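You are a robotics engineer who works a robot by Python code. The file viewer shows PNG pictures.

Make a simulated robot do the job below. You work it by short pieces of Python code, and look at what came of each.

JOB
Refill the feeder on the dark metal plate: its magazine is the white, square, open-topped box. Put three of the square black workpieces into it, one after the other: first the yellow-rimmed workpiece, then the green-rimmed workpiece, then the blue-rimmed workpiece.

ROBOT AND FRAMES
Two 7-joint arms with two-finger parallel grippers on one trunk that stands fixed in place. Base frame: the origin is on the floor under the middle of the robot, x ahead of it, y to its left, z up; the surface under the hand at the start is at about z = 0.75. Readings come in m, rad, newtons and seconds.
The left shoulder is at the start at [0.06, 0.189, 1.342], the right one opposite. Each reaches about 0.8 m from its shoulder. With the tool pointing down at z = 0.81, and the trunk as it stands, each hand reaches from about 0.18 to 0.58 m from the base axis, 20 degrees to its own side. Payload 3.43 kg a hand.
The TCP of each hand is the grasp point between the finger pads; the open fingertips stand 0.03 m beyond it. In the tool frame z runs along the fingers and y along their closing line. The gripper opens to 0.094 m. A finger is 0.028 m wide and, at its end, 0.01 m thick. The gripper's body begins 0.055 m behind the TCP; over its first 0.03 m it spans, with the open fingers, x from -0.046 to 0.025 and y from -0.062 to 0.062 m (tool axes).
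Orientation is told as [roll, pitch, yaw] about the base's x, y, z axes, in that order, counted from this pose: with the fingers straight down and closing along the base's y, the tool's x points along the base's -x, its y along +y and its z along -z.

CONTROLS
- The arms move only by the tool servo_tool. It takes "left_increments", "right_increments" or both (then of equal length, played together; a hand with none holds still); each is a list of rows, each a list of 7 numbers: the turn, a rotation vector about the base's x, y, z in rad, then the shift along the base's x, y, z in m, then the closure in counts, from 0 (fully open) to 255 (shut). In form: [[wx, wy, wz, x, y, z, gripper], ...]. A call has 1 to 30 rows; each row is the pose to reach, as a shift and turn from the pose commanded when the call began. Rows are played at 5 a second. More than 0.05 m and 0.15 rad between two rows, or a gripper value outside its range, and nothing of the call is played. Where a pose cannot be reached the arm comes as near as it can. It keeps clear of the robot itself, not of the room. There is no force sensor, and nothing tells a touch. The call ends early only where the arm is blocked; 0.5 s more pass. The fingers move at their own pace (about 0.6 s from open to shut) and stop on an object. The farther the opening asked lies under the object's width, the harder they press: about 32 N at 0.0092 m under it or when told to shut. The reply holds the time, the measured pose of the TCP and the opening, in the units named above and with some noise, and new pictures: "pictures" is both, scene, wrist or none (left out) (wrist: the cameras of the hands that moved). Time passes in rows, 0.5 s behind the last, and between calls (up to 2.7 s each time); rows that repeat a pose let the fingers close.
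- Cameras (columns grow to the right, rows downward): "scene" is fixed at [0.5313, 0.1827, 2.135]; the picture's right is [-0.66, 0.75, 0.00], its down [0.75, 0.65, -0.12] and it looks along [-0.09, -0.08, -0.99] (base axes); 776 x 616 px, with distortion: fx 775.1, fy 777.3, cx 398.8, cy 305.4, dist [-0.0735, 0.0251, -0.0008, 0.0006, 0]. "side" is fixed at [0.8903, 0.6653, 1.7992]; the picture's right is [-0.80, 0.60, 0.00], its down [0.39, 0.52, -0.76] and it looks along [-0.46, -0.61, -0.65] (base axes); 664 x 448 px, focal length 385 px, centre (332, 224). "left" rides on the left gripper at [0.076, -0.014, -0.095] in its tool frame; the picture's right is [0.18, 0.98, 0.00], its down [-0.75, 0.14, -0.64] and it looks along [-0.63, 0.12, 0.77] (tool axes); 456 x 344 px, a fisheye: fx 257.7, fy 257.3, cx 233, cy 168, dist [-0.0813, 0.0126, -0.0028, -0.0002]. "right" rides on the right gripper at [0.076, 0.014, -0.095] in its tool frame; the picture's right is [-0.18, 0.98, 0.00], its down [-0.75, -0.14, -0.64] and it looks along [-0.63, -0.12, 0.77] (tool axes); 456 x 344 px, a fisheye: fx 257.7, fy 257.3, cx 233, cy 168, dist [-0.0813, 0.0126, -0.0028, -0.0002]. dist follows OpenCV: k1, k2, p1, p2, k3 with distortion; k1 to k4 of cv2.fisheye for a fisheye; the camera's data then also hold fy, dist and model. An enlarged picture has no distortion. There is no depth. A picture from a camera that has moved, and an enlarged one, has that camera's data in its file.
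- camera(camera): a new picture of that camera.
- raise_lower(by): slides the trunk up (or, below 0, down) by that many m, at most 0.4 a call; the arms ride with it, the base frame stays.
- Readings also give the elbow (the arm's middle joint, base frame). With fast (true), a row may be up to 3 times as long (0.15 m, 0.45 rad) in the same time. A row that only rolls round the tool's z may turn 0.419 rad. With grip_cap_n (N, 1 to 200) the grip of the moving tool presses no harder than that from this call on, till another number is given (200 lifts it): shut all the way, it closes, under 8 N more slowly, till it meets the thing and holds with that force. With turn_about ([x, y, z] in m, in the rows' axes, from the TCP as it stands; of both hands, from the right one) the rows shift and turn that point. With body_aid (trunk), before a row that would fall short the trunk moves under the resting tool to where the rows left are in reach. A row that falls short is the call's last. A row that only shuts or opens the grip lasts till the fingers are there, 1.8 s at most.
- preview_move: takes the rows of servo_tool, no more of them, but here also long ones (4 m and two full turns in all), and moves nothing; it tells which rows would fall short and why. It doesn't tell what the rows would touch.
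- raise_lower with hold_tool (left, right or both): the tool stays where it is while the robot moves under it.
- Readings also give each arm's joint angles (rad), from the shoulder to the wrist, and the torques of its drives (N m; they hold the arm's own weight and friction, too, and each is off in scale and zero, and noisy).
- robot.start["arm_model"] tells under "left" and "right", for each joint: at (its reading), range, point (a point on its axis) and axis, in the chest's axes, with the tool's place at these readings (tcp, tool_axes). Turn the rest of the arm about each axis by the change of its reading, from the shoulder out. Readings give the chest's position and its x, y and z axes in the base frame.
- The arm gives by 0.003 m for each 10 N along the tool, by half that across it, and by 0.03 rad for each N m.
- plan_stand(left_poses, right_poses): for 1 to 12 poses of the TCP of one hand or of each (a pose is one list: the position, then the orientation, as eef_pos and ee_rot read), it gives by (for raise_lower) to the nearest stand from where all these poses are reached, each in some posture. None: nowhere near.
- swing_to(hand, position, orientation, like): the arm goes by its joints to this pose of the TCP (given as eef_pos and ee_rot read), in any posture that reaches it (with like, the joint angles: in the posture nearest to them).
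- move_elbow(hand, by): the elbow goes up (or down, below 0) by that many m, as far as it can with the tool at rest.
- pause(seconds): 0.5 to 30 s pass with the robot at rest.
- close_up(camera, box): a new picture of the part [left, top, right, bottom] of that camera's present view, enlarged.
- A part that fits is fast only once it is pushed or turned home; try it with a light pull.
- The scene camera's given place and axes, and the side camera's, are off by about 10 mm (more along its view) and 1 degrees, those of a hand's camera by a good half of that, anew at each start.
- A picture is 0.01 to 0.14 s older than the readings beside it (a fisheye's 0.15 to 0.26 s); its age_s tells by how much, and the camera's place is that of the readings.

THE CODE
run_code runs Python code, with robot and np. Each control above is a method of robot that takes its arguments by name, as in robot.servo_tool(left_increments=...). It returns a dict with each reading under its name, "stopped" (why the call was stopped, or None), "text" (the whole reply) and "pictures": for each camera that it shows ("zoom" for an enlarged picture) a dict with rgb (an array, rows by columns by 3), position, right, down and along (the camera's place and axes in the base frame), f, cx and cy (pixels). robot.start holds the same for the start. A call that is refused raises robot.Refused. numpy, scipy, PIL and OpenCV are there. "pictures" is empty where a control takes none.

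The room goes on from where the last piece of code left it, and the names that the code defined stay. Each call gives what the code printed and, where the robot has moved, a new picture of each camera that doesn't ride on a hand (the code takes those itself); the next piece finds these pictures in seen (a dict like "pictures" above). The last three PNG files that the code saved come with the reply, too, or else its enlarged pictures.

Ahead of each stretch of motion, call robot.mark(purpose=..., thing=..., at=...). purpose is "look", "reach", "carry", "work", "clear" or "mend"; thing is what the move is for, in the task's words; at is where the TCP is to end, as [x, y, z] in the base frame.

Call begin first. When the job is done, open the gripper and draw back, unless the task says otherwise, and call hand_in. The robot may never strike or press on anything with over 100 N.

Request:
begin()

```text
The code runs in /workdir/runs/start0.
time: 0.0
left_eef_pos: [0.3946, 0.1883, 1.2911]
left_ee_rot: [-0.001, 0.003, 0.0]
left_grip_width: 0.0939
left_joint angles: [0.0, 0.183, 0.075, 2.004, 0.0, 0.878, 0.0]
left_joint torques: [0.1, -8.81, -7.49, -4.63, 0.06, 0.0, 0.02]
left_elbow: [0.1643, 0.1888, 1.6399]
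right_eef_pos: [0.3944, -0.1896, 1.3073]
right_ee_rot: [0.001, 0.002, 0.001]
right_grip_width: 0.094
right_joint angles: [0.0, 0.072, 0.232, 1.88, 0.0, 0.958, 0.0]
right_joint torques: [-0.65, -11.28, -6.76, -6.5, 0.03, 0.12, 0.02]
right_elbow: [0.1522, -0.1895, 1.6398]
trunk travel left (down, up): [-0.914, 0.076]
chest position: [0.0023, -0.0005, 1.3399]
chest axes: [[1.0, 0.0, -0.0012], [0.0, 1.0, 0.0], [0.0012, 0.0, 1.0]]
at 0 s; pictures: scene, side
```

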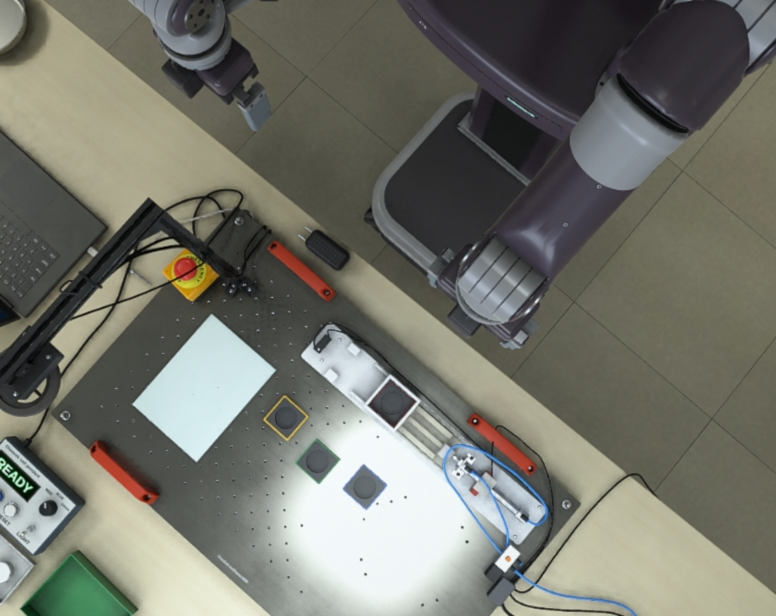

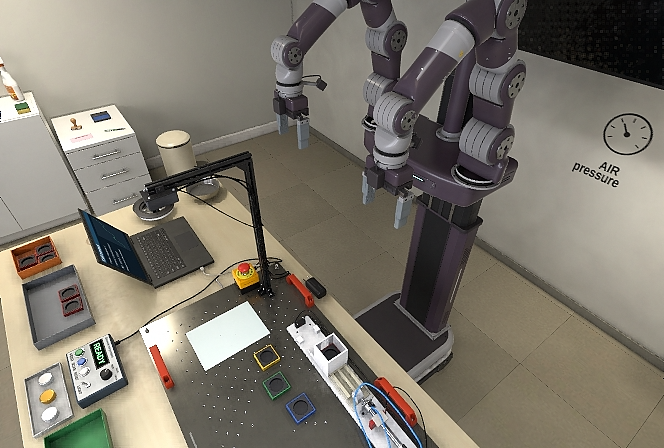

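```python
from PIL import Image
import cv2
print(robot.start.keys())
for k,v in robot.start['pictures'].items():
    print(k,{a:b for a,b in v.items() if a!='rgb'})
z1=robot.close_up(camera='scene',box=[250,340,450,520])
z2=robot.close_up(camera='side',box=[240,310,380,440])
z3=robot.close_up(camera='side',box=[295,320,365,385])
for z in (z1,z2,z3):
    print({a:(b if a!='rgb' else b.shape) for a,b in z['pictures']['zoom'].items()})
print(robot.start['arm_model'])
```

```text
dict_keys(['stopped', 'text', 'time', 'left_eef_pos', 'left_ee_rot', 'left_grip_width', 'left_joint angles', 'left_joint torques', 'left_elbow', 'right_eef_pos', 'right_ee_rot', 'right_grip_width', 'right_joint angles', 'right_joint torques', 'right_elbow', 'trunk travel left (down, up)', 'chest position', 'chest axes', 'pictures', 'arm_model'])
scene {'position': array([0.5313, 0.1827, 2.135 ]), 'right': array([-0.6591,  0.7521,  0.    ]), 'down': array([ 0.7467,  0.6544, -0.1187]), 'along': array([-0.0893, -0.0782, -0.9929]), 'f': 775.1, 'cx': 398.8, 'cy': 305.4, 'fy': 777.3, 'dist': array([-0.0735,  0.0251, -0.0008,  0.0006,  0.    ]), 'model': 'radial', 'age_s': 0.09}
right {'position': array([ 0.3167, -0.1745,  1.4033]), 'right': array([ 0.1839,  0.9829, -0.0011]), 'down': array([ 0.7547, -0.1405,  0.6408]), 'along': array([ 0.6297, -0.1187, -0.7677]), 'f': 257.7, 'cx': 233.0, 'cy': 168.0, 'fy': 257.3, 'dist': array([-0.0813,  0.0126, -0.0028, -0.0002]), 'model': 'fisheye', 'age_s': 0.209}
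left {'position': array([0.3189, 0.1768, 1.3851]), 'right': array([-1.841e-01,  9.829e-01,  5.000e-04]), 'down': array([0.7541, 0.141 , 0.6414]), 'along': array([ 0.6305,  0.1184, -0.7671]), 'f': 257.7, 'cx': 233.0, 'cy': 168.0, 'fy': 257.3, 'dist': array([-0.0813,  0.0126, -0.0028, -0.0002]), 'model': 'fisheye', 'age_s': 0.238}
side {'position': array([0.8903, 0.6653, 1.7992]), 'right': array([-0.8   ,  0.6001,  0.    ]), 'down': array([ 0.3902,  0.5201, -0.7598]), 'along': array([-0.4559, -0.6078, -0.6502]), 'f': 385.1, 'cx': 332.0, 'cy': 224.0, 'age_s': 0.108}
{'position': array([0.5313, 0.1827, 2.135 ]), 'right': array([-0.6591,  0.7521,  0.    ]), 'down': array([ 0.7467,  0.6544, -0.1187]), 'along': array([-0.0893, -0.0782, -0.9929]), 'f': 2630.1, 'cx': 555.4, 'cy': -117.2, 'age_s': 0.09, 'rgb': (616, 776, 3)}
{'position': array([0.8903, 0.6653, 1.7992]), 'right': array([-0.8   ,  0.6001,  0.    ]), 'down': array([ 0.3902,  0.5201, -0.7598]), 'along': array([-0.4559, -0.6078, -0.6502]), 'f': 1327.0, 'cx': 407.8, 'cy': -296.4, 'age_s': 0.108, 'rgb': (448, 664, 3)}
{'position': array([0.8903, 0.6653, 1.7992]), 'right': array([-0.8   ,  0.6001,  0.    ]), 'down': array([ 0.3902,  0.5201, -0.7598]), 'along': array([-0.4559, -0.6078, -0.6502]), 'f': 2654.0, 'cx': 345.8, 'cy': -661.7, 'age_s': 0.108, 'rgb': (448, 664, 3)}
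{'left': {'at': [0.0, 0.18326, 0.07557, 2.00399, 0.0, 0.8786, -0.00017], 'range': [[-2.25147, 2.25147], [-0.31416, 2.70526], [-0.45379, 1.65806], [0.03491, 2.56563], [-2.86234, 2.86234], [-2.00713, 0.95993], [-3.00197, 3.00197]], 'point': [[0.0586, 0.1888, -0.0995], [0.0585, 0.1888, 0.0005], [0.0872, 0.1888, 0.1566], [0.1612, 0.1888, 0.3013], [0.25, 0.1888, 0.2729], [0.3917, 0.1888, 0.1557], [0.3918, 0.1888, 0.0857]], 'axis': [[-0.0012, 0.0, 1.0], [-0.0001, 1.0, 0.0], [-0.0001, 1.0, 0.0], [-0.0001, 1.0, 0.0], [-0.7707, 0.0, 0.6372], [-0.0001, 1.0, 0.0], [-0.0013, 0.0, 1.0]], 'slides': [False, False, False, False, False, False, False], 'tcp': [0.392, 0.1888, -0.0493], 'tool_axes': [[-1.0, 0.0001, -0.0013], [0.0001, 1.0, 0.0], [0.0013, 0.0, -1.0]]}, 'right': {'at': [0.0, 0.07191, 0.23265, 1.87955, -0.00017, 0.95749, 0.00017], 'range': [[-2.25147, 2.25147], [-0.31416, 2.70526], [-0.45379, 1.65806], [0.03491, 2.56563], [-2.86234, 2.86234], [-2.00713, 0.95993], [-3.00197, 3.00197]], 'point': [[0.0586, -0.1888, -0.0995], [0.0585, -0.1888, 0.0005], [0.0697, -0.1888, 0.1588], [0.1502, -0.1888, 0.3], [0.2409, -0.1889, 0.2786], [0.3915, -0.1889, 0.173], [0.3916, -0.1889, 0.103]], 'axis': [[0.0012, 0.0, -1.0], [0.0, 1.0, 0.0], [0.0, 1.0, 0.0], [0.0, 1.0, 0.0], [0.8185, 0.0, -0.5746], [-0.0001, 1.0, -0.0002], [0.0012, -0.0002, -1.0]], 'slides': [False, False, False, False, False, False, False], 'tcp': [0.3917, -0.1889, -0.032], 'tool_axes': [[-1.0, 0.0001, -0.0012], [0.0001, 1.0, -0.0002], [0.0012, -0.0002, -1.0]]}}
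at 0 s; pictures: 002_zoom.png, 003_zoom.png, 004_zoom.png
```

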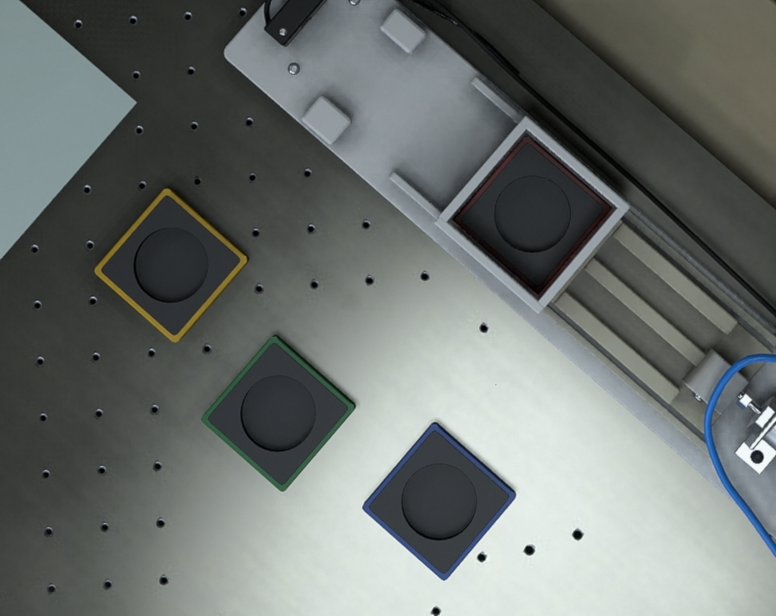

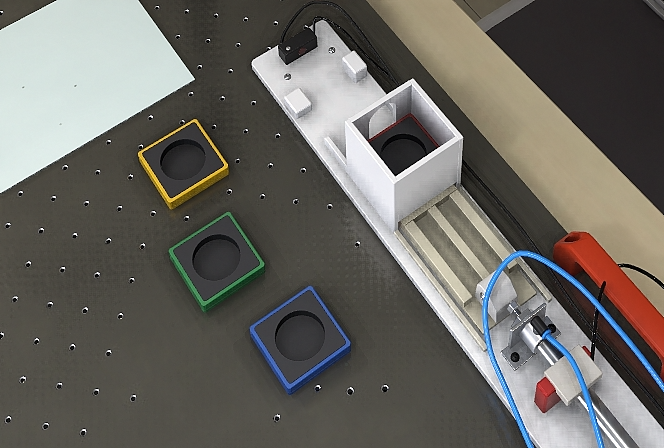

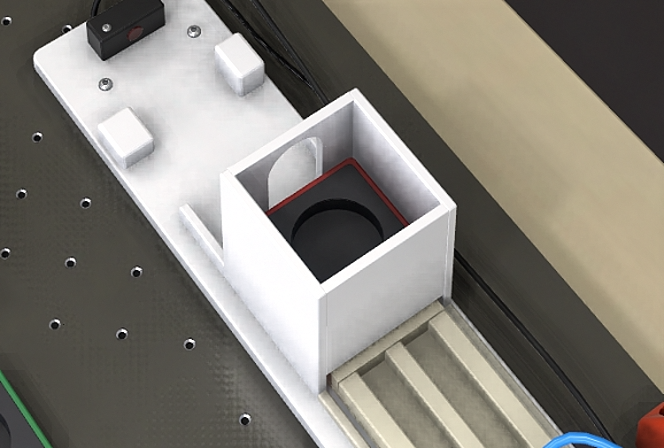

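```python
Z={}
def zoom(name,cam,box):
    z=robot.close_up(camera=cam,box=box)['pictures']['zoom']
    Z[name]=z
    Image.fromarray(z['rgb']).save(name+'.png')
    print(name,z['f'],z['cx'],z['cy'],z['rgb'].shape)
    return z
zoom('s_mag','scene',[343,362,443,442])
zoom('s_yg','scene',[250,390,370,490])
zoom('s_gb','scene',[285,425,405,520])
```

```text
s_mag 5957.0 432.8 -434.4 (616, 776, 3)
s_yg 4721.4 932.2 -514.5 (616, 776, 3)
s_gb 4959.7 735.0 -764.6 (616, 776, 3)
at 0 s; pictures: s_mag.png, s_yg.png, s_gb.png
```

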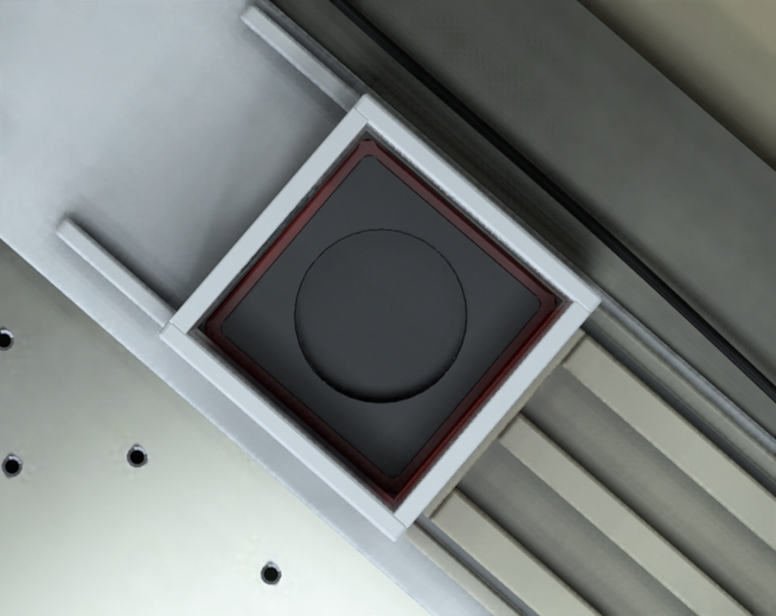

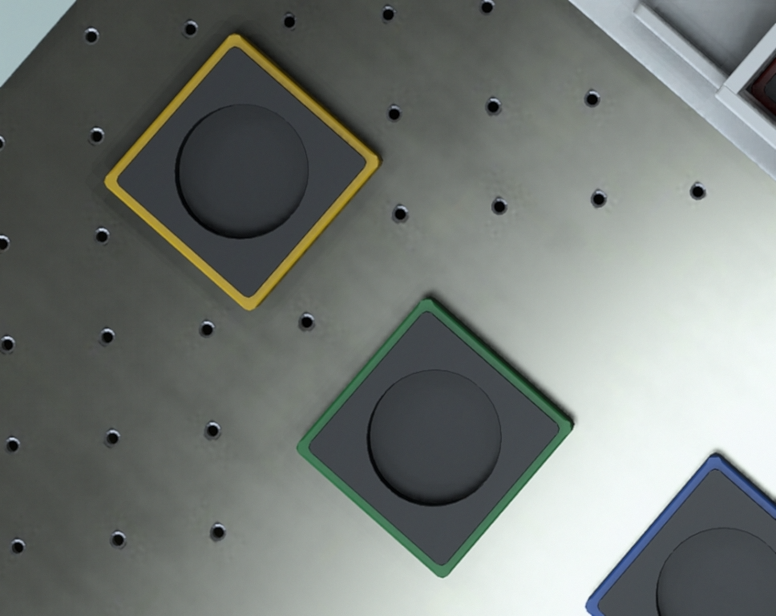

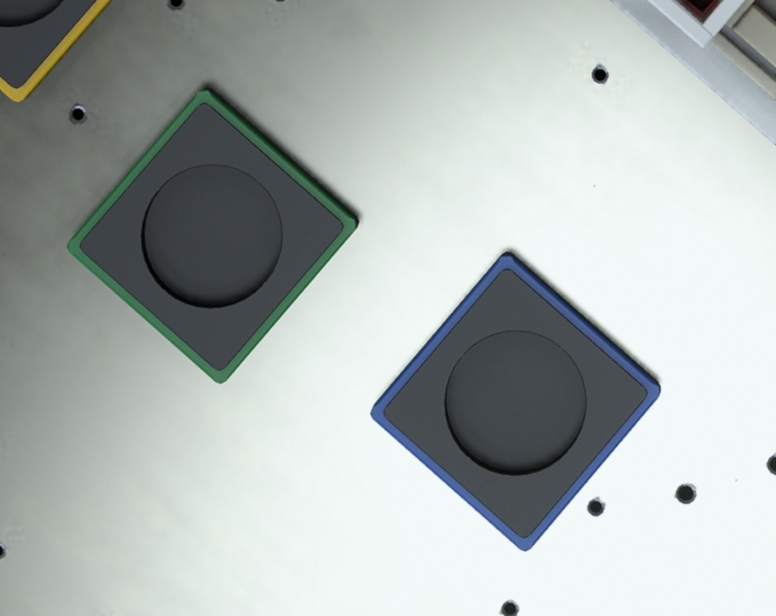

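```python
zoom('d_y','side',[232,335,312,389])
zoom('d_gb','side',[250,368,330,428])
zoom('d_mag','side',[290,325,372,380])
```

```text
d_y 3194.7 829.8 -920.9 (448, 664, 3)
d_gb 2875.2 645.6 -1075.2 (448, 664, 3)
d_mag 3118.1 340.1 -816.5 (448, 664, 3)
at 0 s; pictures: d_y.png, d_gb.png, d_mag.png
```

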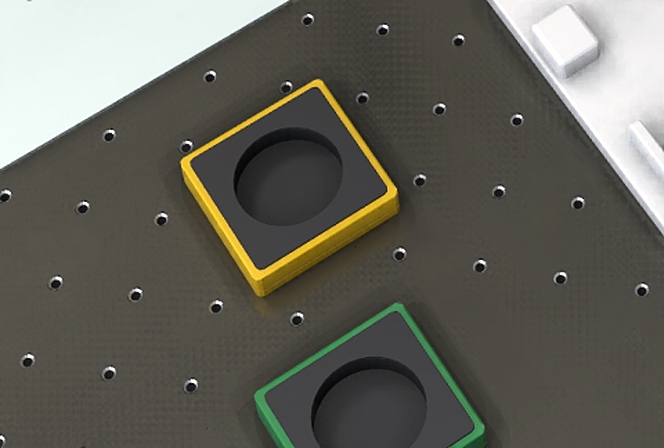

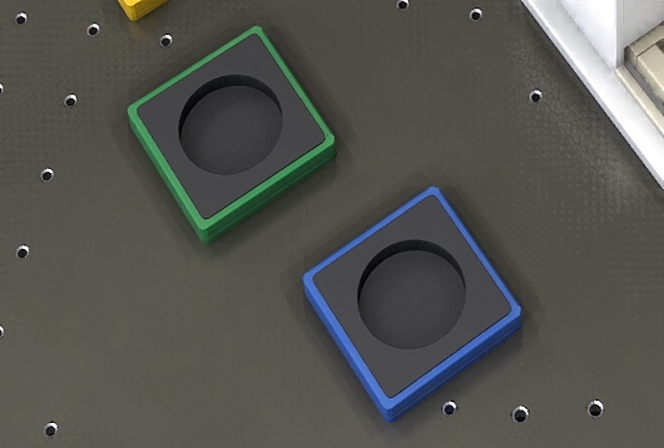

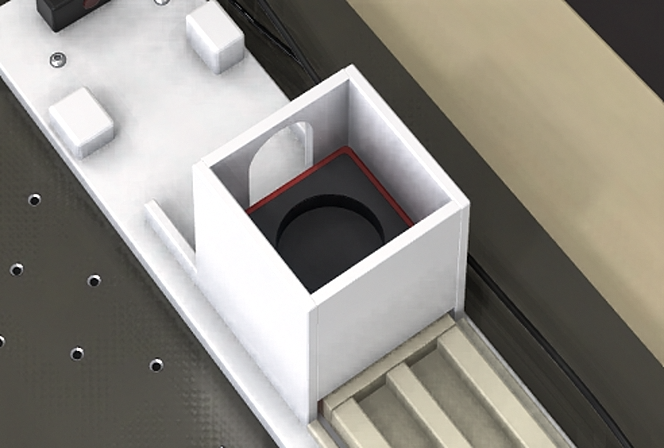

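```python
def ray(z,u,v):
    d=z['along']+z['right']*(u-z['cx'])/z['f']+z['down']*(v-z['cy'])/z.get('fy',z['f'])
    return np.array(z['position']),d/np.linalg.norm(d)
def onz(z,u,v,h):
    o,d=ray(z,u,v); return o+d*(h-o[2])/d[2]
def tri(*obs):
    A=np.zeros((3,3));b=np.zeros(3);R=[]
    for z,u,v in obs:
        o,d=ray(z,u,v);M=np.eye(3)-np.outer(d,d);A+=M;b+=M@o;R.append((o,M))
    p=np.linalg.solve(A,b)
    return p,[float(np.linalg.norm(M@(p-o))) for o,M in R]
def proj(z,p):
    q=np.array(p)-z['position']
    return np.array([z['cx']+z['f']*(q@z['right'])/(q@z['along']),z['cy']+z.get('fy',z['f'])*(q@z['down'])/(q@z['along'])])
np.set_printoptions(precision=4,suppress=True)
# magazine outer top corners
pairs=[((364,93),(351,65)),((601,300),(469,203)),((396,540),(311,307)),((160,332),(193,163))]
for a,b in pairs: print('mag',tri((Z['s_mag'],*a),(Z['d_mag'],*b)))
pairs=[((362,122),(350,78)),((572,304),(451,202)),((394,511),(311,296)),((186,333),(210,167))]
for a,b in pairs: print('magin',tri((Z['s_mag'],*a),(Z['d_mag'],*b)))
print('red',tri((Z['s_mag'],368,140),(Z['d_mag'],346,146)))
pairs=[((235,33),(319,78)),((382,161),(400,193)),((250,311),(257,283)),((103,182),(179,162))]
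for a,b in pairs: print('yel',tri((Z['s_yg'],*a),(Z['d_y'],*b)))
pairs=[((205,88),(258,25)),((360,224),(337,140)),((221,384),(203,231)),((66,246),(126,108))]
for a,b in pairs: print('gr',tri((Z['s_gb'],*a),(Z['d_gb'],*b)))
pairs=[((507,252),(435,185)),((662,390),(523,310)),((525,552),(387,410)),((369,412),(302,276))]
for a,b in pairs: print('bl',tri((Z['s_gb'],*a),(Z['d_gb'],*b)))
pairs=[((394,113),(420,180)),((493,106),(499,191)),((592,98),(578,203)),((400,213),(400,254)),((499,206),(480,266)),((598,198),(560,278)),((697,190),(642,290)),((307,321),(297,319)),((207,328),(216,307))]
for a,b in pairs: print('hole',tri((Z['s_yg'],*a),(Z['d_y'],*b)))
```

```text
mag (array([0.5061, 0.149 , 0.8328]), [0.006323676238053547, 0.006323676238053469])
mag (array([0.5061, 0.2171, 0.832 ]), [0.006030350890082279, 0.006030350890082291])
mag (array([0.5739, 0.2174, 0.8356]), [0.005949492985362532, 0.005949492985362539])
mag (array([0.5744, 0.1494, 0.8357]), [0.005655987007279063, 0.0056559870072791715])
magin (array([0.5106, 0.1533, 0.834 ]), [0.00698969505105163, 0.0069896950510516575])
magin (array([0.5108, 0.213 , 0.8318]), [0.006100896761879247, 0.006100896761879409])
magin (array([0.57  , 0.2128, 0.832 ]), [0.005519176666927402, 0.005519176666927526])
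magin (array([0.5706, 0.1539, 0.8354]), [0.0059055479661733485, 0.00590554796617341])
red (array([0.5129, 0.1554, 0.7955]), [0.006169824636938292, 0.006169824636938309])
yel (array([0.6551, 0.0317, 0.7657]), [0.005795114386907912, 0.005795114386907864])
yel (array([0.6547, 0.0878, 0.7636]), [0.00567868266016298, 0.005678682660162829])
yel (array([0.7115, 0.0875, 0.7633]), [0.005245353292345014, 0.005245353292345178])
yel (array([0.7118, 0.0315, 0.7658]), [0.005424097915190274, 0.005424097915190461])
gr (array([0.6754, 0.1231, 0.7631]), [0.004933719719892557, 0.004933719719892688])
gr (array([0.6751, 0.1792, 0.7617]), [0.0048099221008045265, 0.004809922100804453])
gr (array([0.7319, 0.179 , 0.7617]), [0.004557814584507612, 0.004557814584507637])
gr (array([0.7319, 0.1227, 0.7643]), [0.004532565153307503, 0.00453256515330757])
bl (array([0.6547, 0.2143, 0.7593]), [0.004644086889729496, 0.00464408688972912])
bl (array([0.6546, 0.2705, 0.7586]), [0.004655994733689608, 0.004655994733689608])
bl (array([0.7117, 0.2706, 0.7589]), [0.004153325940297379, 0.004153325940297509])
bl (array([0.7114, 0.2141, 0.7607]), [0.004326854206138187, 0.00432685420613819])
hole (array([0.6433, 0.0803, 0.7504]), [0.005787043441797918, 0.005787043441797731])
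hole (array([0.6228, 0.1007, 0.7498]), [0.005903314180921998, 0.005903314180921752])
hole (array([0.6022, 0.1208, 0.7481]), [0.005909737071793707, 0.005909737071793487])
hole (array([0.6637, 0.1007, 0.7502]), [0.005569279597049981, 0.005569279597050254])
hole (array([0.6433, 0.121 , 0.7492]), [0.005643519502274081, 0.005643519502274159])
hole (array([0.6228, 0.1411, 0.7478]), [0.005597995955319541, 0.005597995955319406])
hole (array([0.6021, 0.1614, 0.7465]), [0.005817488890634136, 0.0058174888906342105])
hole (array([0.7046, 0.1009, 0.7508]), [0.005062167918048579, 0.005062167918048548])
hole (array([0.7251, 0.0804, 0.7515]), [0.005010167586193038, 0.005010167586192824])
at 0 s; pictures: none, as the robot has not moved
```

```python
for c in ('left','right'):
    p=robot.camera(camera=c)['pictures'][c]; Z[c+'0']=p
    Image.fromarray(p['rgb']).resize((912,688),Image.LANCZOS).save(c+'0.png')
poses=[[0.683,0.06,0.785,0,0,0],[0.704,0.151,0.785,0,0,0],[0.683,0.242,0.785,0,0,0],[0.54,0.183,0.87,0,0,0],[0.54,0.183,0.93,0,0,0],[0.704,0.151,0.9,0,0,0]]
print(robot.plan_stand(left_poses=poses)['text'])
for yaw in (1.57,-1.57):
    print(robot.plan_stand(left_poses=[p[:5]+[yaw] for p in poses])['text'])
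S=robot.start['pictures']
print('post base',tri((S['scene'],238,283),(S['side'],266,292)))
print('post top',tri((S['scene'],150,203),(S['side'],248,155)))
```

```text
by: None
by: None
by: None
post base (array([ 0.5616, -0.1675,  0.7497]), [0.007225723403804952, 0.0072257234038050466])
post top (array([ 0.5466, -0.1645,  1.2898]), [0.006395586131739205, 0.006395586131739297])
at 0 s; pictures: scene, side, left0.png, right0.png
```

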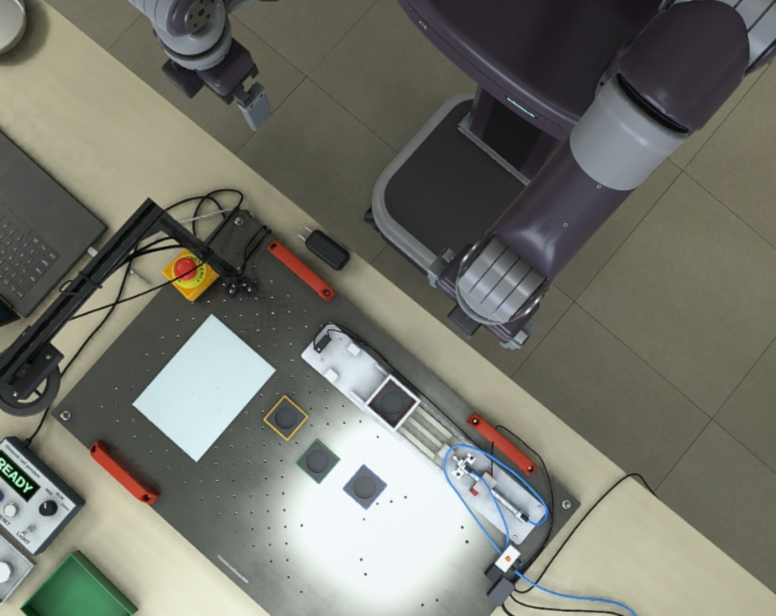

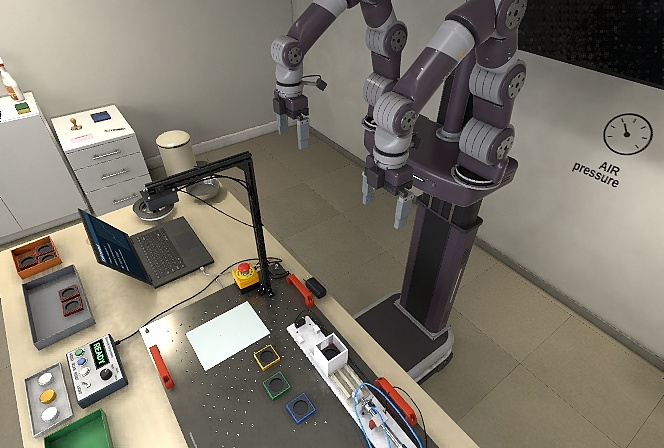

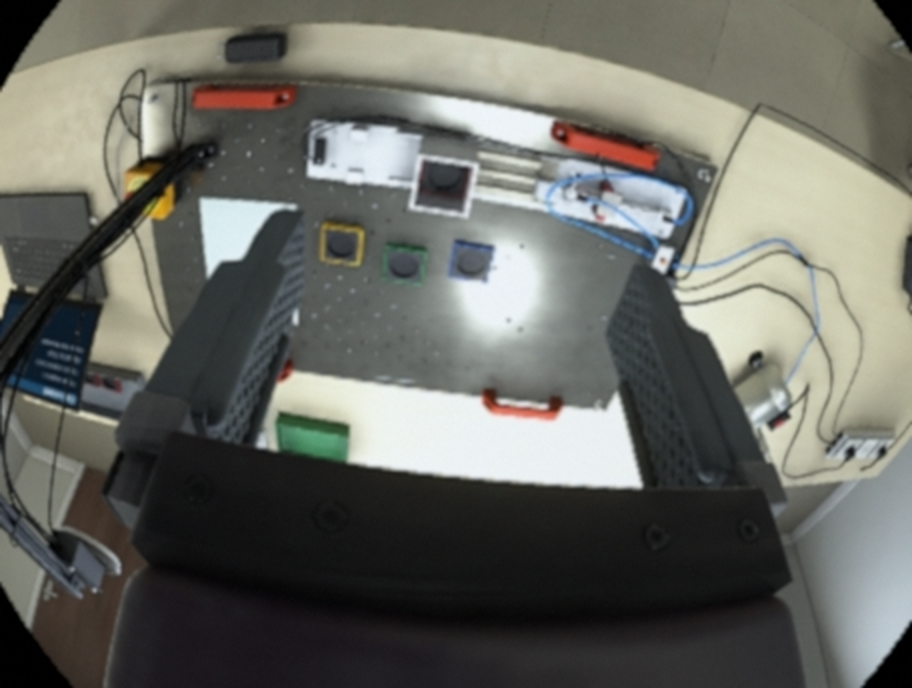

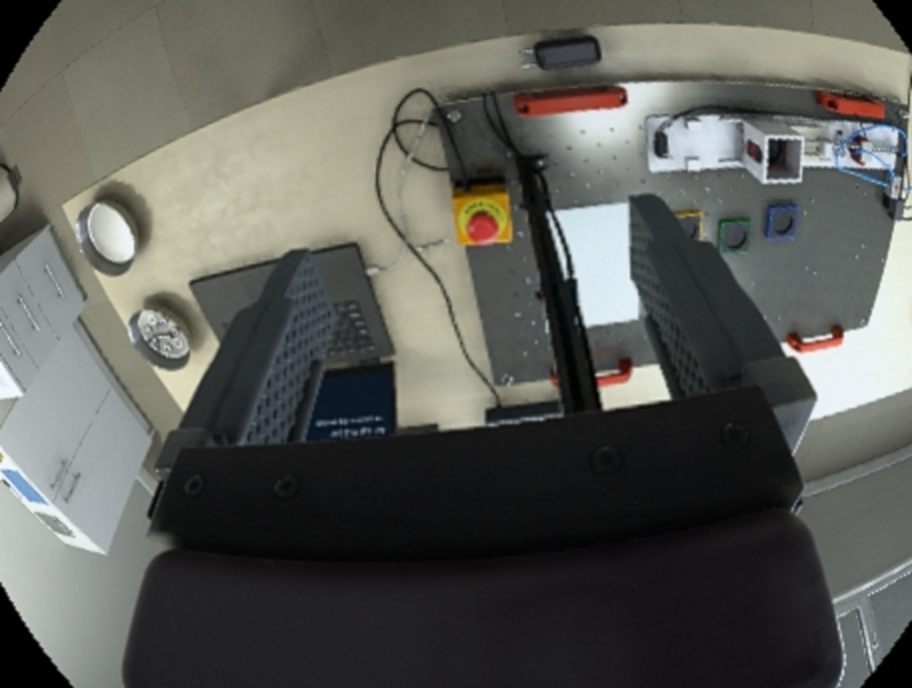

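```python
for pitch in (0,-0.1,-0.2,-0.25,-0.3,-0.35,-0.4,-0.5,-0.6):
    out=[]
    for p in poses:
        out.append(robot.plan_stand(left_poses=[p[:3]+[0,pitch,0]])['text'])
    print(pitch,out, robot.plan_stand(left_poses=[p[:3]+[0,pitch,0] for p in poses])['text'])
zoom('d_lf','side',[345,150,445,240])
zoom('d_rf','side',[255,70,345,160])
zoom('s_rf','scene',[190,40,310,140])
```

```text
0 ['by: None', 'by: None', 'by: None', 'by: -0.2', 'by: -0.2', 'by: None'] by: None
-0.1 ['by: None', 'by: None', 'by: None', 'by: -0.2', 'by: -0.1', 'by: None'] by: None
-0.2 ['by: None', 'by: None', 'by: None', 'by: -0.1', 'by: -0.1', 'by: None'] by: None
-0.25 ['by: None', 'by: None', 'by: None', 'by: -0.1', 'by: 0.0', 'by: None'] by: None
-0.3 ['by: None', 'by: None', 'by: None', 'by: -0.1', 'by: 0.0', 'by: None'] by: None
-0.35 ['by: None', 'by: None', 'by: -0.3', 'by: -0.1', 'by: 0.0', 'by: None'] by: None
-0.4 ['by: -0.3', 'by: None', 'by: -0.3', 'by: -0.1', 'by: 0.0', 'by: None'] by: None
-0.5 ['by: -0.3', 'by: -0.3', 'by: -0.4', 'by: -0.1', 'by: 0.0', 'by: -0.2'] by: -0.3
-0.6 ['by: -0.4', 'by: -0.4', 'by: -0.4', 'by: 0.0', 'by: 0.0', 'by: -0.2'] by: -0.3
d_lf 1916.8 18.4 368.4 (448, 664, 3)
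d_rf 1916.8 491.3 766.6 (448, 664, 3)
s_rf 4658.6 1292.2 1610.8 (616, 776, 3)
at 0 s; pictures: scene, side, d_lf.png, d_rf.png, s_rf.png
```

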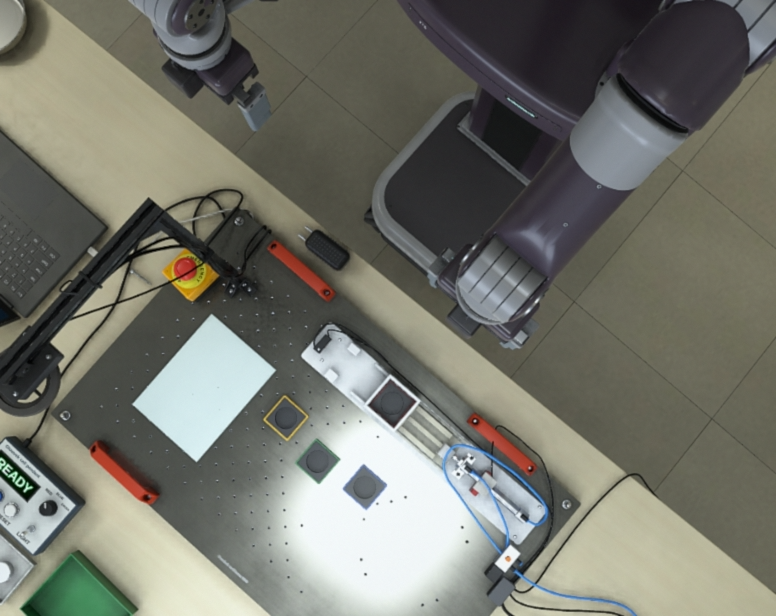

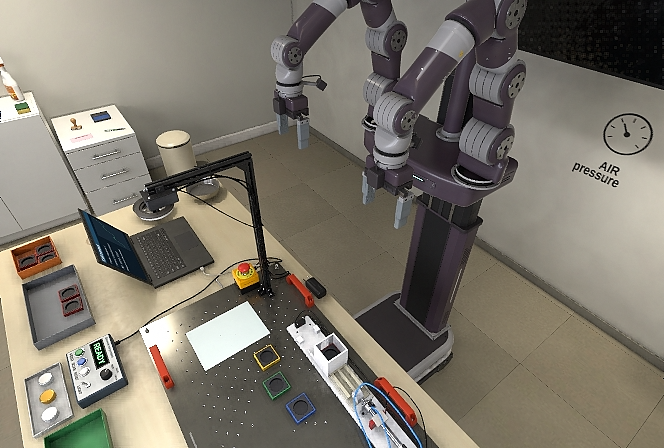

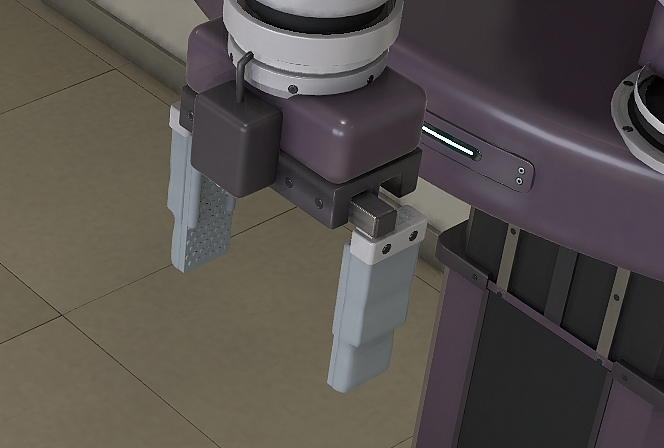

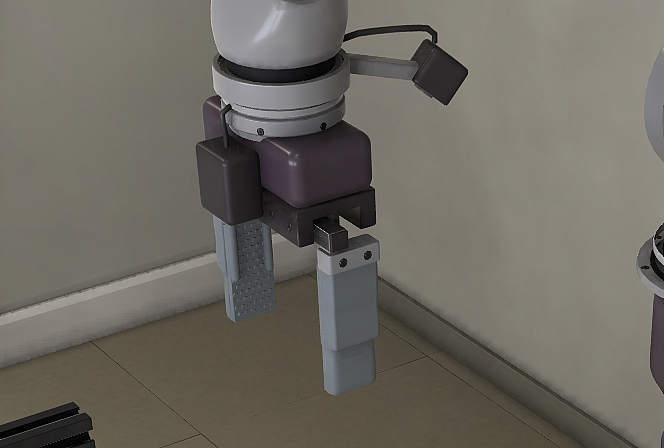

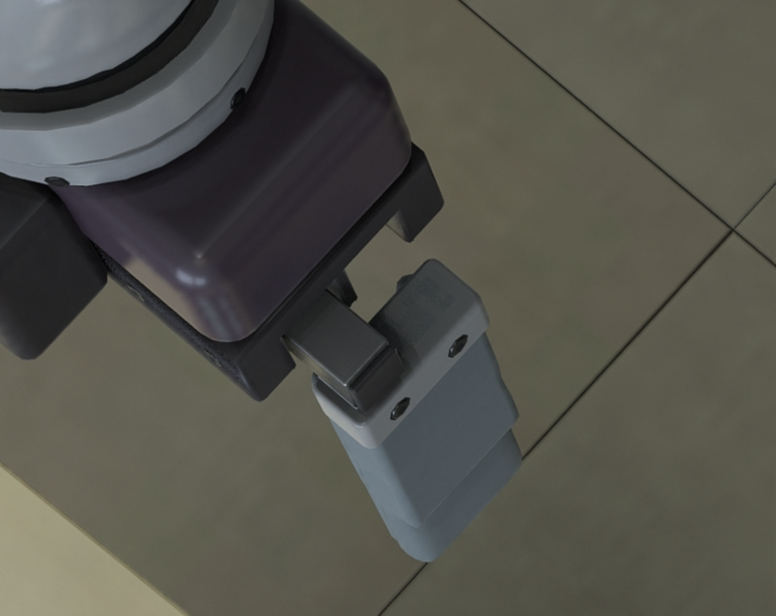

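```python
zoom('d_rcam','side',[285,62,345,102])
zoom('s_rcam','scene',[200,0,300,70])
zoom('s_lh','scene',[420,220,580,360])
```

```text
d_rcam 4261.5 520.1 1795.5 (448, 664, 3)
s_rcam 5876.6 1531.2 2375.4 (616, 776, 3)
s_lh 3404.0 -58.2 375.3 (616, 776, 3)
at 0 s; pictures: d_rcam.png, s_rcam.png, s_lh.png
```

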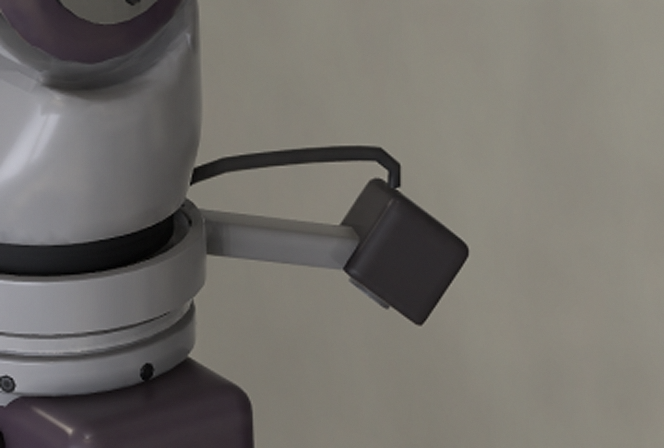

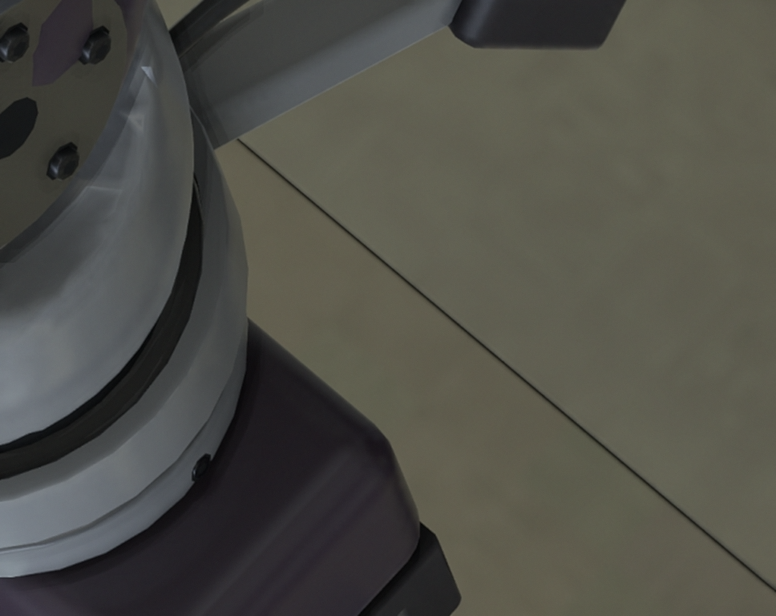

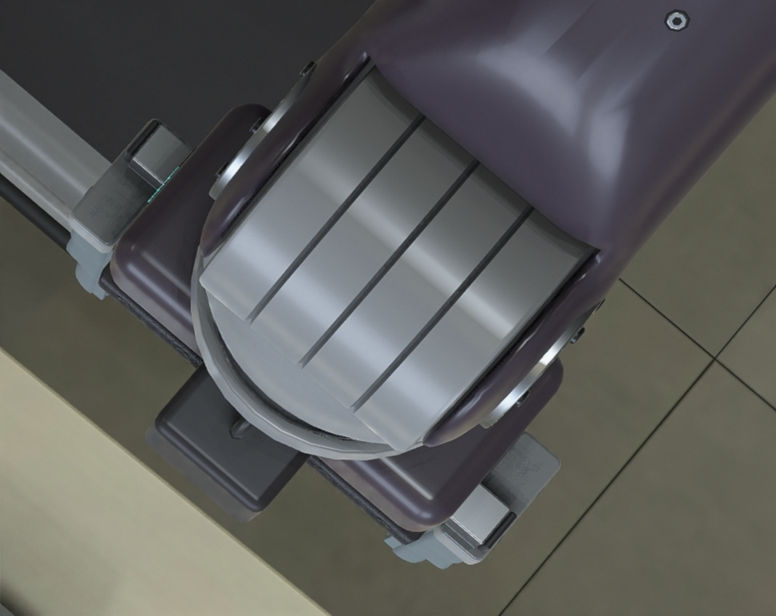

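```python
zoom('l0','left',[150,65,260,150])
zoom('r0','right',[325,50,425,135])
zoom('r0m','right',[358,50,415,98])
```

```text
l0 956.9 347.5 477.6 (456, 456, 3)
r0 590.9 -224.9 477.6 (456, 456, 3)
r0m 939.8 -526.5 694.2 (456, 456, 3)
at 0 s; pictures: l0.png, r0.png, r0m.png
```

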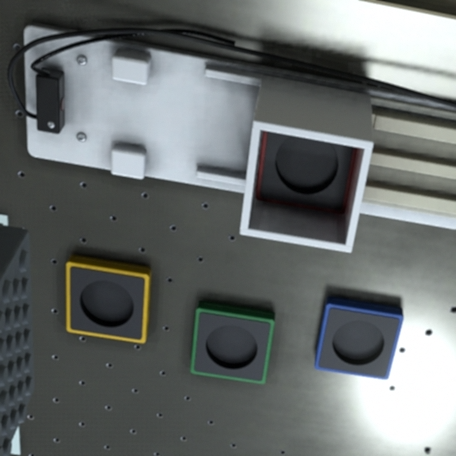

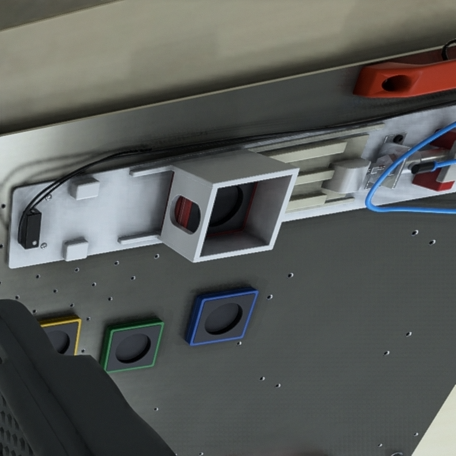

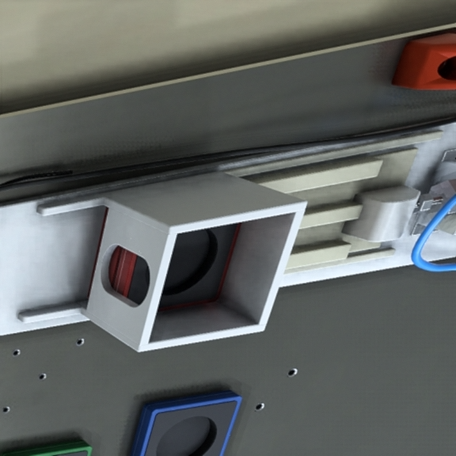

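```python
for pitch in (-0.3,-0.35,-0.4,-0.45):
    for y in (0.06,0.151,0.242):
        lo,hi=0.6,0.76;best=None
        for i in range(7):
            m=(lo+hi)/2
            r=robot.plan_stand(left_poses=[[m,y,0.787,0,pitch,0]])
            if r['by'] is None: hi=m
            else: lo=m;best=r['by']
        w=np.array([lo+0.205*np.sin(pitch)-0.061,y-0.188,0.787+0.205*np.cos(pitch)-1.34-best])
        print(pitch,y,round(lo,4),best,np.linalg.norm(w))
r=robot.preview_move(left_increments=[[0,-0.35,0,0.3,-0.04,-0.504,0]])
print(r['text'])
```

```text
-0.3 0.06 0.6675 -0.4 0.5623579463719781
-0.3 0.151 0.6812 -0.4 0.5625240236493507
-0.3 0.242 0.68 -0.4 0.562656794847951
-0.35 0.06 0.6775 -0.4 0.5623973999065134
-0.35 0.151 0.6912 -0.4 0.5625704947222852
-0.35 0.242 0.69 -0.4 0.5627026160934366
-0.4 0.06 0.6875 -0.4 0.5625959041346528
-0.4 0.151 0.7012 -0.4 0.5627802572446214
-0.4 0.242 0.7 -0.4 0.5629113006013962
-0.45 0.06 0.6975 -0.4 0.5629870537233334
-0.45 0.151 0.7112 -0.4 0.56318746165156
-0.45 0.242 0.71 -0.4 0.563316939473472
left hand would fall short: row 1 (row 1: the arm is stretched; short by 0.098 m and 0.07 rad; the last pose is in reach with the trunk moved by -0.2 m; with body_aid the robot looks for a place from which the rows are in reach)
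at 0 s; pictures: scene, side
```

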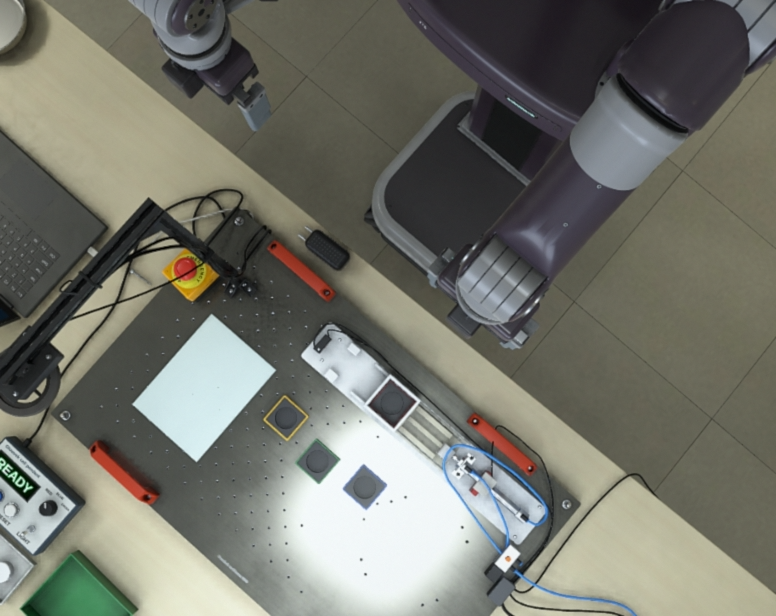

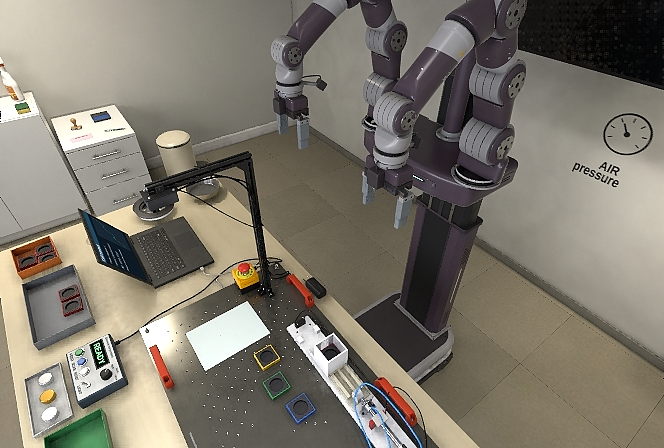

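```python
r=robot.close_up(camera='left',box=[198,72,246,114]); print(r.keys()); print(r['text'])
zoom('l0_mag','left',[198,72,246,114])
zoom('l0_yg','left',[155,100,220,150])
zoom('l0_gb','left',[188,105,252,155])
P=[];
for i in range(8):
    p=robot.camera(camera='left')['pictures']['left']
    print(p['position'],p['along'],p['right'])
```

```text
dict_keys(['stopped', 'text', '6.60 times; it has an f, cx and cy of its own', 'pictures'])
6.60 times; it has an f, cx and cy of its own
l0_mag 1701.1 306.1 749.7 (456, 456, 3)
l0_yg 1660.8 539.4 521.9 (456, 456, 3)
l0_gb 1701.1 317.6 487.6 (456, 456, 3)
[0.3189 0.1768 1.3851] [ 0.6305  0.1184 -0.7671] [-0.1841  0.9829  0.0005]
[0.3189 0.1768 1.3851] [ 0.6305  0.1184 -0.7671] [-0.1841  0.9829  0.0005]
[0.3189 0.1768 1.3851] [ 0.6305  0.1184 -0.7671] [-0.1841  0.9829  0.0005]
[0.3189 0.1768 1.3851] [ 0.6305  0.1184 -0.7671] [-0.1841  0.9829  0.0005]
[0.3189 0.1768 1.3851] [ 0.6305  0.1184 -0.7671] [-0.1841  0.9829  0.0005]
[0.3189 0.1768 1.3851] [ 0.6305  0.1184 -0.7671] [-0.1841  0.9829  0.0005]
[0.3189 0.1768 1.3851] [ 0.6305  0.1184 -0.7671] [-0.1841  0.9829  0.0005]
[0.3189 0.1768 1.3851] [ 0.6305  0.1184 -0.7671] [-0.1841  0.9829  0.0005]
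at 0 s; pictures: l0_mag.png, l0_yg.png, l0_gb.png
```

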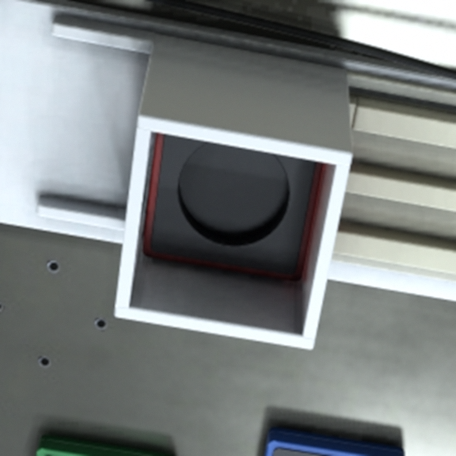

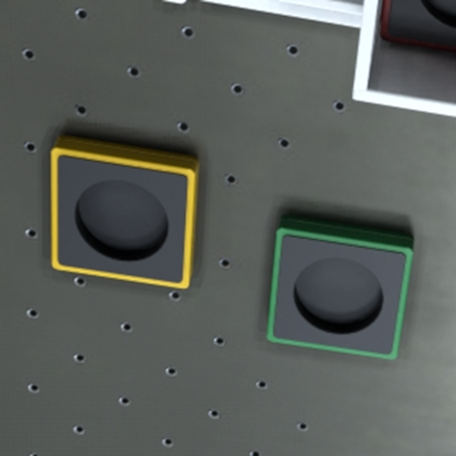

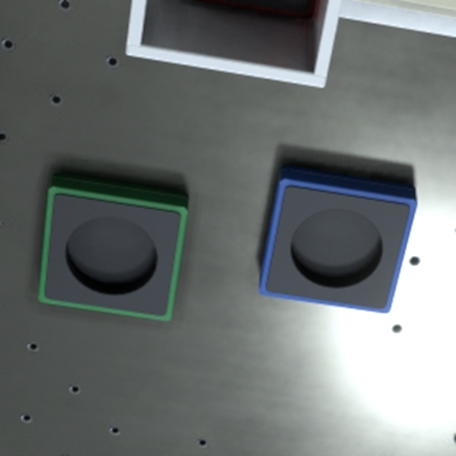

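```python
robot.mark(purpose='reach',thing='yellow-rimmed workpiece',at=[0.683,0.06,0.787])
LOG=[robot.start]
r=robot.raise_lower(by=-0.35); LOG.append(r); print(r['text'])
p=robot.camera(camera='left')['pictures']['left']; Z['left1']=p
Image.fromarray(p['rgb']).resize((912,688),Image.LANCZOS).save('left1.png')
```

```text
time: 4.7
left_eef_pos: [0.3948, 0.1886, 0.94]
left_ee_rot: [-0.001, 0.003, 0.0]
left_grip_width: 0.0939
left_joint angles: [0.0, 0.182, 0.082, 2.002, 0.0, 0.876, 0.0]
left_joint torques: [0.11, -8.56, -7.34, -4.38, 0.05, -0.14, 0.05]
left_elbow: [0.1655, 0.1885, 1.2938]
right_eef_pos: [0.3946, -0.1894, 0.959]
right_ee_rot: [0.001, 0.002, 0.001]
right_grip_width: 0.094
right_joint angles: [0.0, 0.077, 0.23, 1.881, 0.0, 0.956, 0.0]
right_joint torques: [-0.7, -10.65, -6.45, -6.05, 0.03, 0.0, 0.01]
right_elbow: [0.1535, -0.1886, 1.2929]
trunk travel left (down, up): [-0.564, 0.426]
chest position: [0.0007, -0.0001, 0.9925]
chest axes: [[1.0, 0.0, -0.0013], [0.0, 1.0, 0.0], [0.0013, 0.0, 1.0]]
at 5 s; pictures: scene, side, left1.png
```

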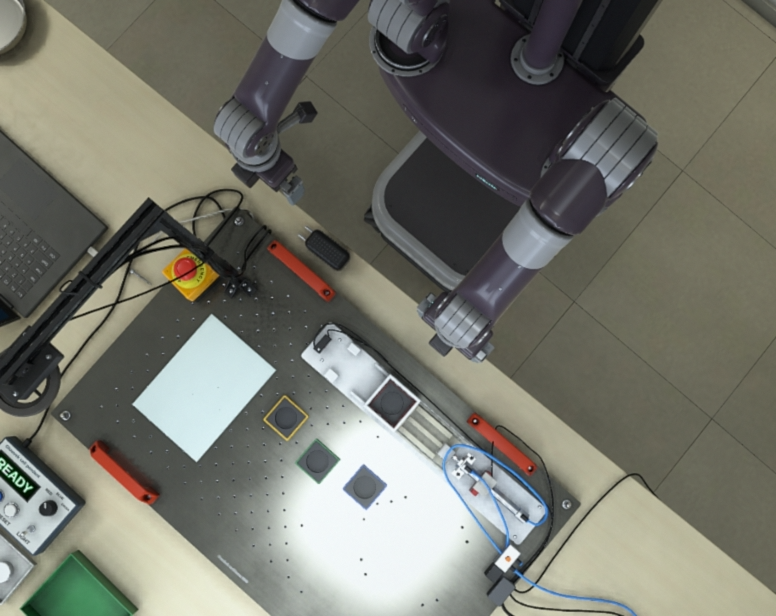

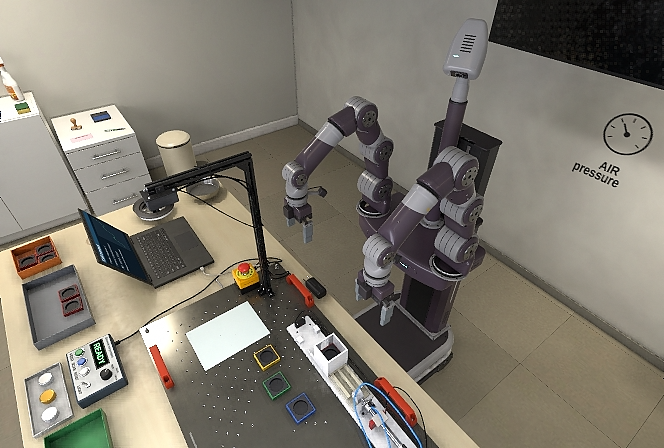

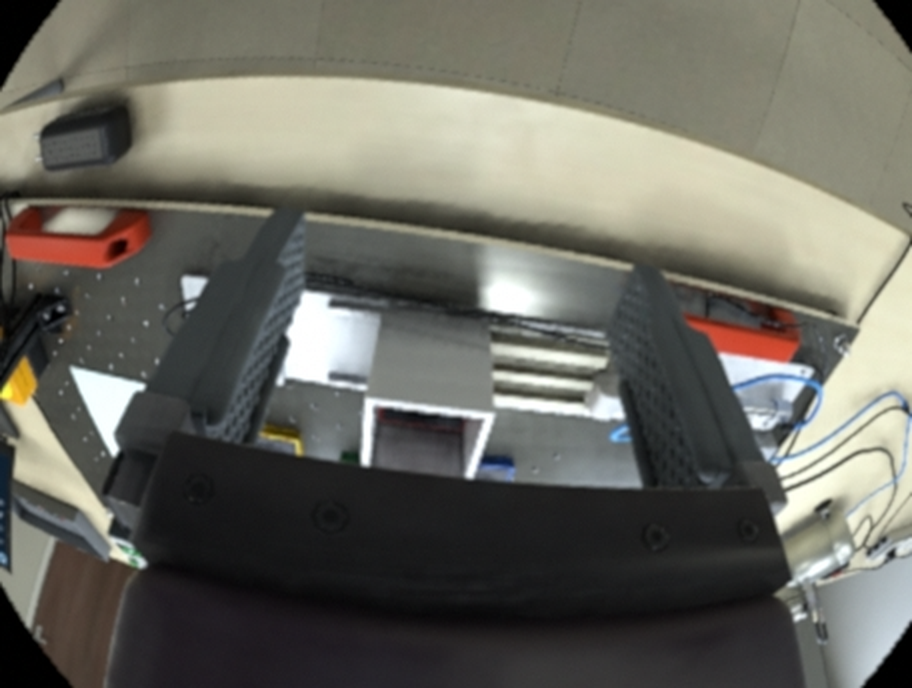

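```python
zoom('l1_mag','left',[165,145,265,245])
zoom('l1_fa','left',[105,95,175,185])
zoom('l1_fb','left',[285,120,365,210])
from scipy.spatial.transform import Rotation as Rot
cur=np.array([0.3946,0.1886,0.9405])
for pit in (-0.22,-0.26,-0.3,-0.34):
  for t in ([0.683,0.06,0.787],[0.704,0.151,0.787],[0.683,0.242,0.787]):
    r=robot.preview_move(left_increments=[[0,pit,0,*(np.array(t)+[0,0,0.06]-cur),0],[0,pit,0,*(np.array(t)-cur),0]])
    print(pit,t,r['text'])
```

```text
l1_mag 1102.2 312.3 101.9 (456, 456, 3)
l1_fa 1127.2 683.8 372.1 (456, 456, 3)
l1_fb 1139.4 -223.9 243.5 (456, 456, 3)
-0.22 [0.683, 0.06, 0.787] left hand would fall short: row 1, 2 (row 1: joint 6 at its end (1 is at the shoulder); short by 0.064 m and 0.052 rad; no clear posture reaches the last pose from here; it does with the tool turned by [0.0, -0.262, 0.0] rad about the base axes; with body_aid the robot looks for a place from which the rows are in reach)
-0.22 [0.704, 0.151, 0.787] left hand would fall short: row 1, 2 (row 1: joint 3, 6 at its end (1 is at the shoulder); short by 0.072 m and 0.035 rad; no clear posture reaches the last pose from here; it does with the tool turned by [0.0, -0.262, 0.0] rad about the base axes; with body_aid the robot looks for a place from which the rows are in reach)
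-0.22 [0.683, 0.242, 0.787] left hand would fall short: row 1, 2 (row 1: joint 6 at its end (1 is at the shoulder); short by 0.039 m and 0.017 rad; the last pose is in reach with the trunk moved by 0.05 m; with body_aid the robot looks for a place from which the rows are in reach)
-0.26 [0.683, 0.06, 0.787] left hand would fall short: row 1, 2 (row 1: joint 6 at its end (1 is at the shoulder); short by 0.034 m and 0.017 rad; the last pose is in reach with the trunk moved by 0.05 m; with body_aid the robot looks for a place from which the rows are in reach)
-0.26 [0.704, 0.151, 0.787] left hand would fall short: row 1, 2 (row 1: joint 6 at its end (1 is at the shoulder); short by 0.046 m and 0.035 rad; no clear posture reaches the last pose from here; it does with the tool turned by [0.0, -0.262, 0.0] rad about the base axes; with body_aid the robot looks for a place from which the rows are in reach)
-0.26 [0.683, 0.242, 0.787] left hand would fall short: row 1 (row 1: joint 6 at its end (1 is at the shoulder); short by 0.008 m and 0.0 rad; another posture of the arm reaches the last pose; with body_aid the robot looks for a place from which the rows are in reach)
-0.3 [0.683, 0.06, 0.787] left hand would fall short: row 1 (row 1: joint 6 at its end (1 is at the shoulder); short by 0.005 m and 0.0 rad; another posture of the arm reaches the last pose; with body_aid the robot looks for a place from which the rows are in reach)
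-0.3 [0.704, 0.151, 0.787] left hand would fall short: row 1 (row 1: joint 6 at its end (1 is at the shoulder); short by 0.018 m and 0.017 rad; another posture of the arm reaches the last pose; with body_aid the robot looks for a place from which the rows are in reach)
-0.3 [0.683, 0.242, 0.787] every row is in reach
-0.34 [0.683, 0.06, 0.787] every row is in reach
-0.34 [0.704, 0.151, 0.787] every row is in reach
-0.34 [0.683, 0.242, 0.787] every row is in reach
at 5 s; pictures: scene, side, l1_mag.png, l1_fa.png, l1_fb.png
```

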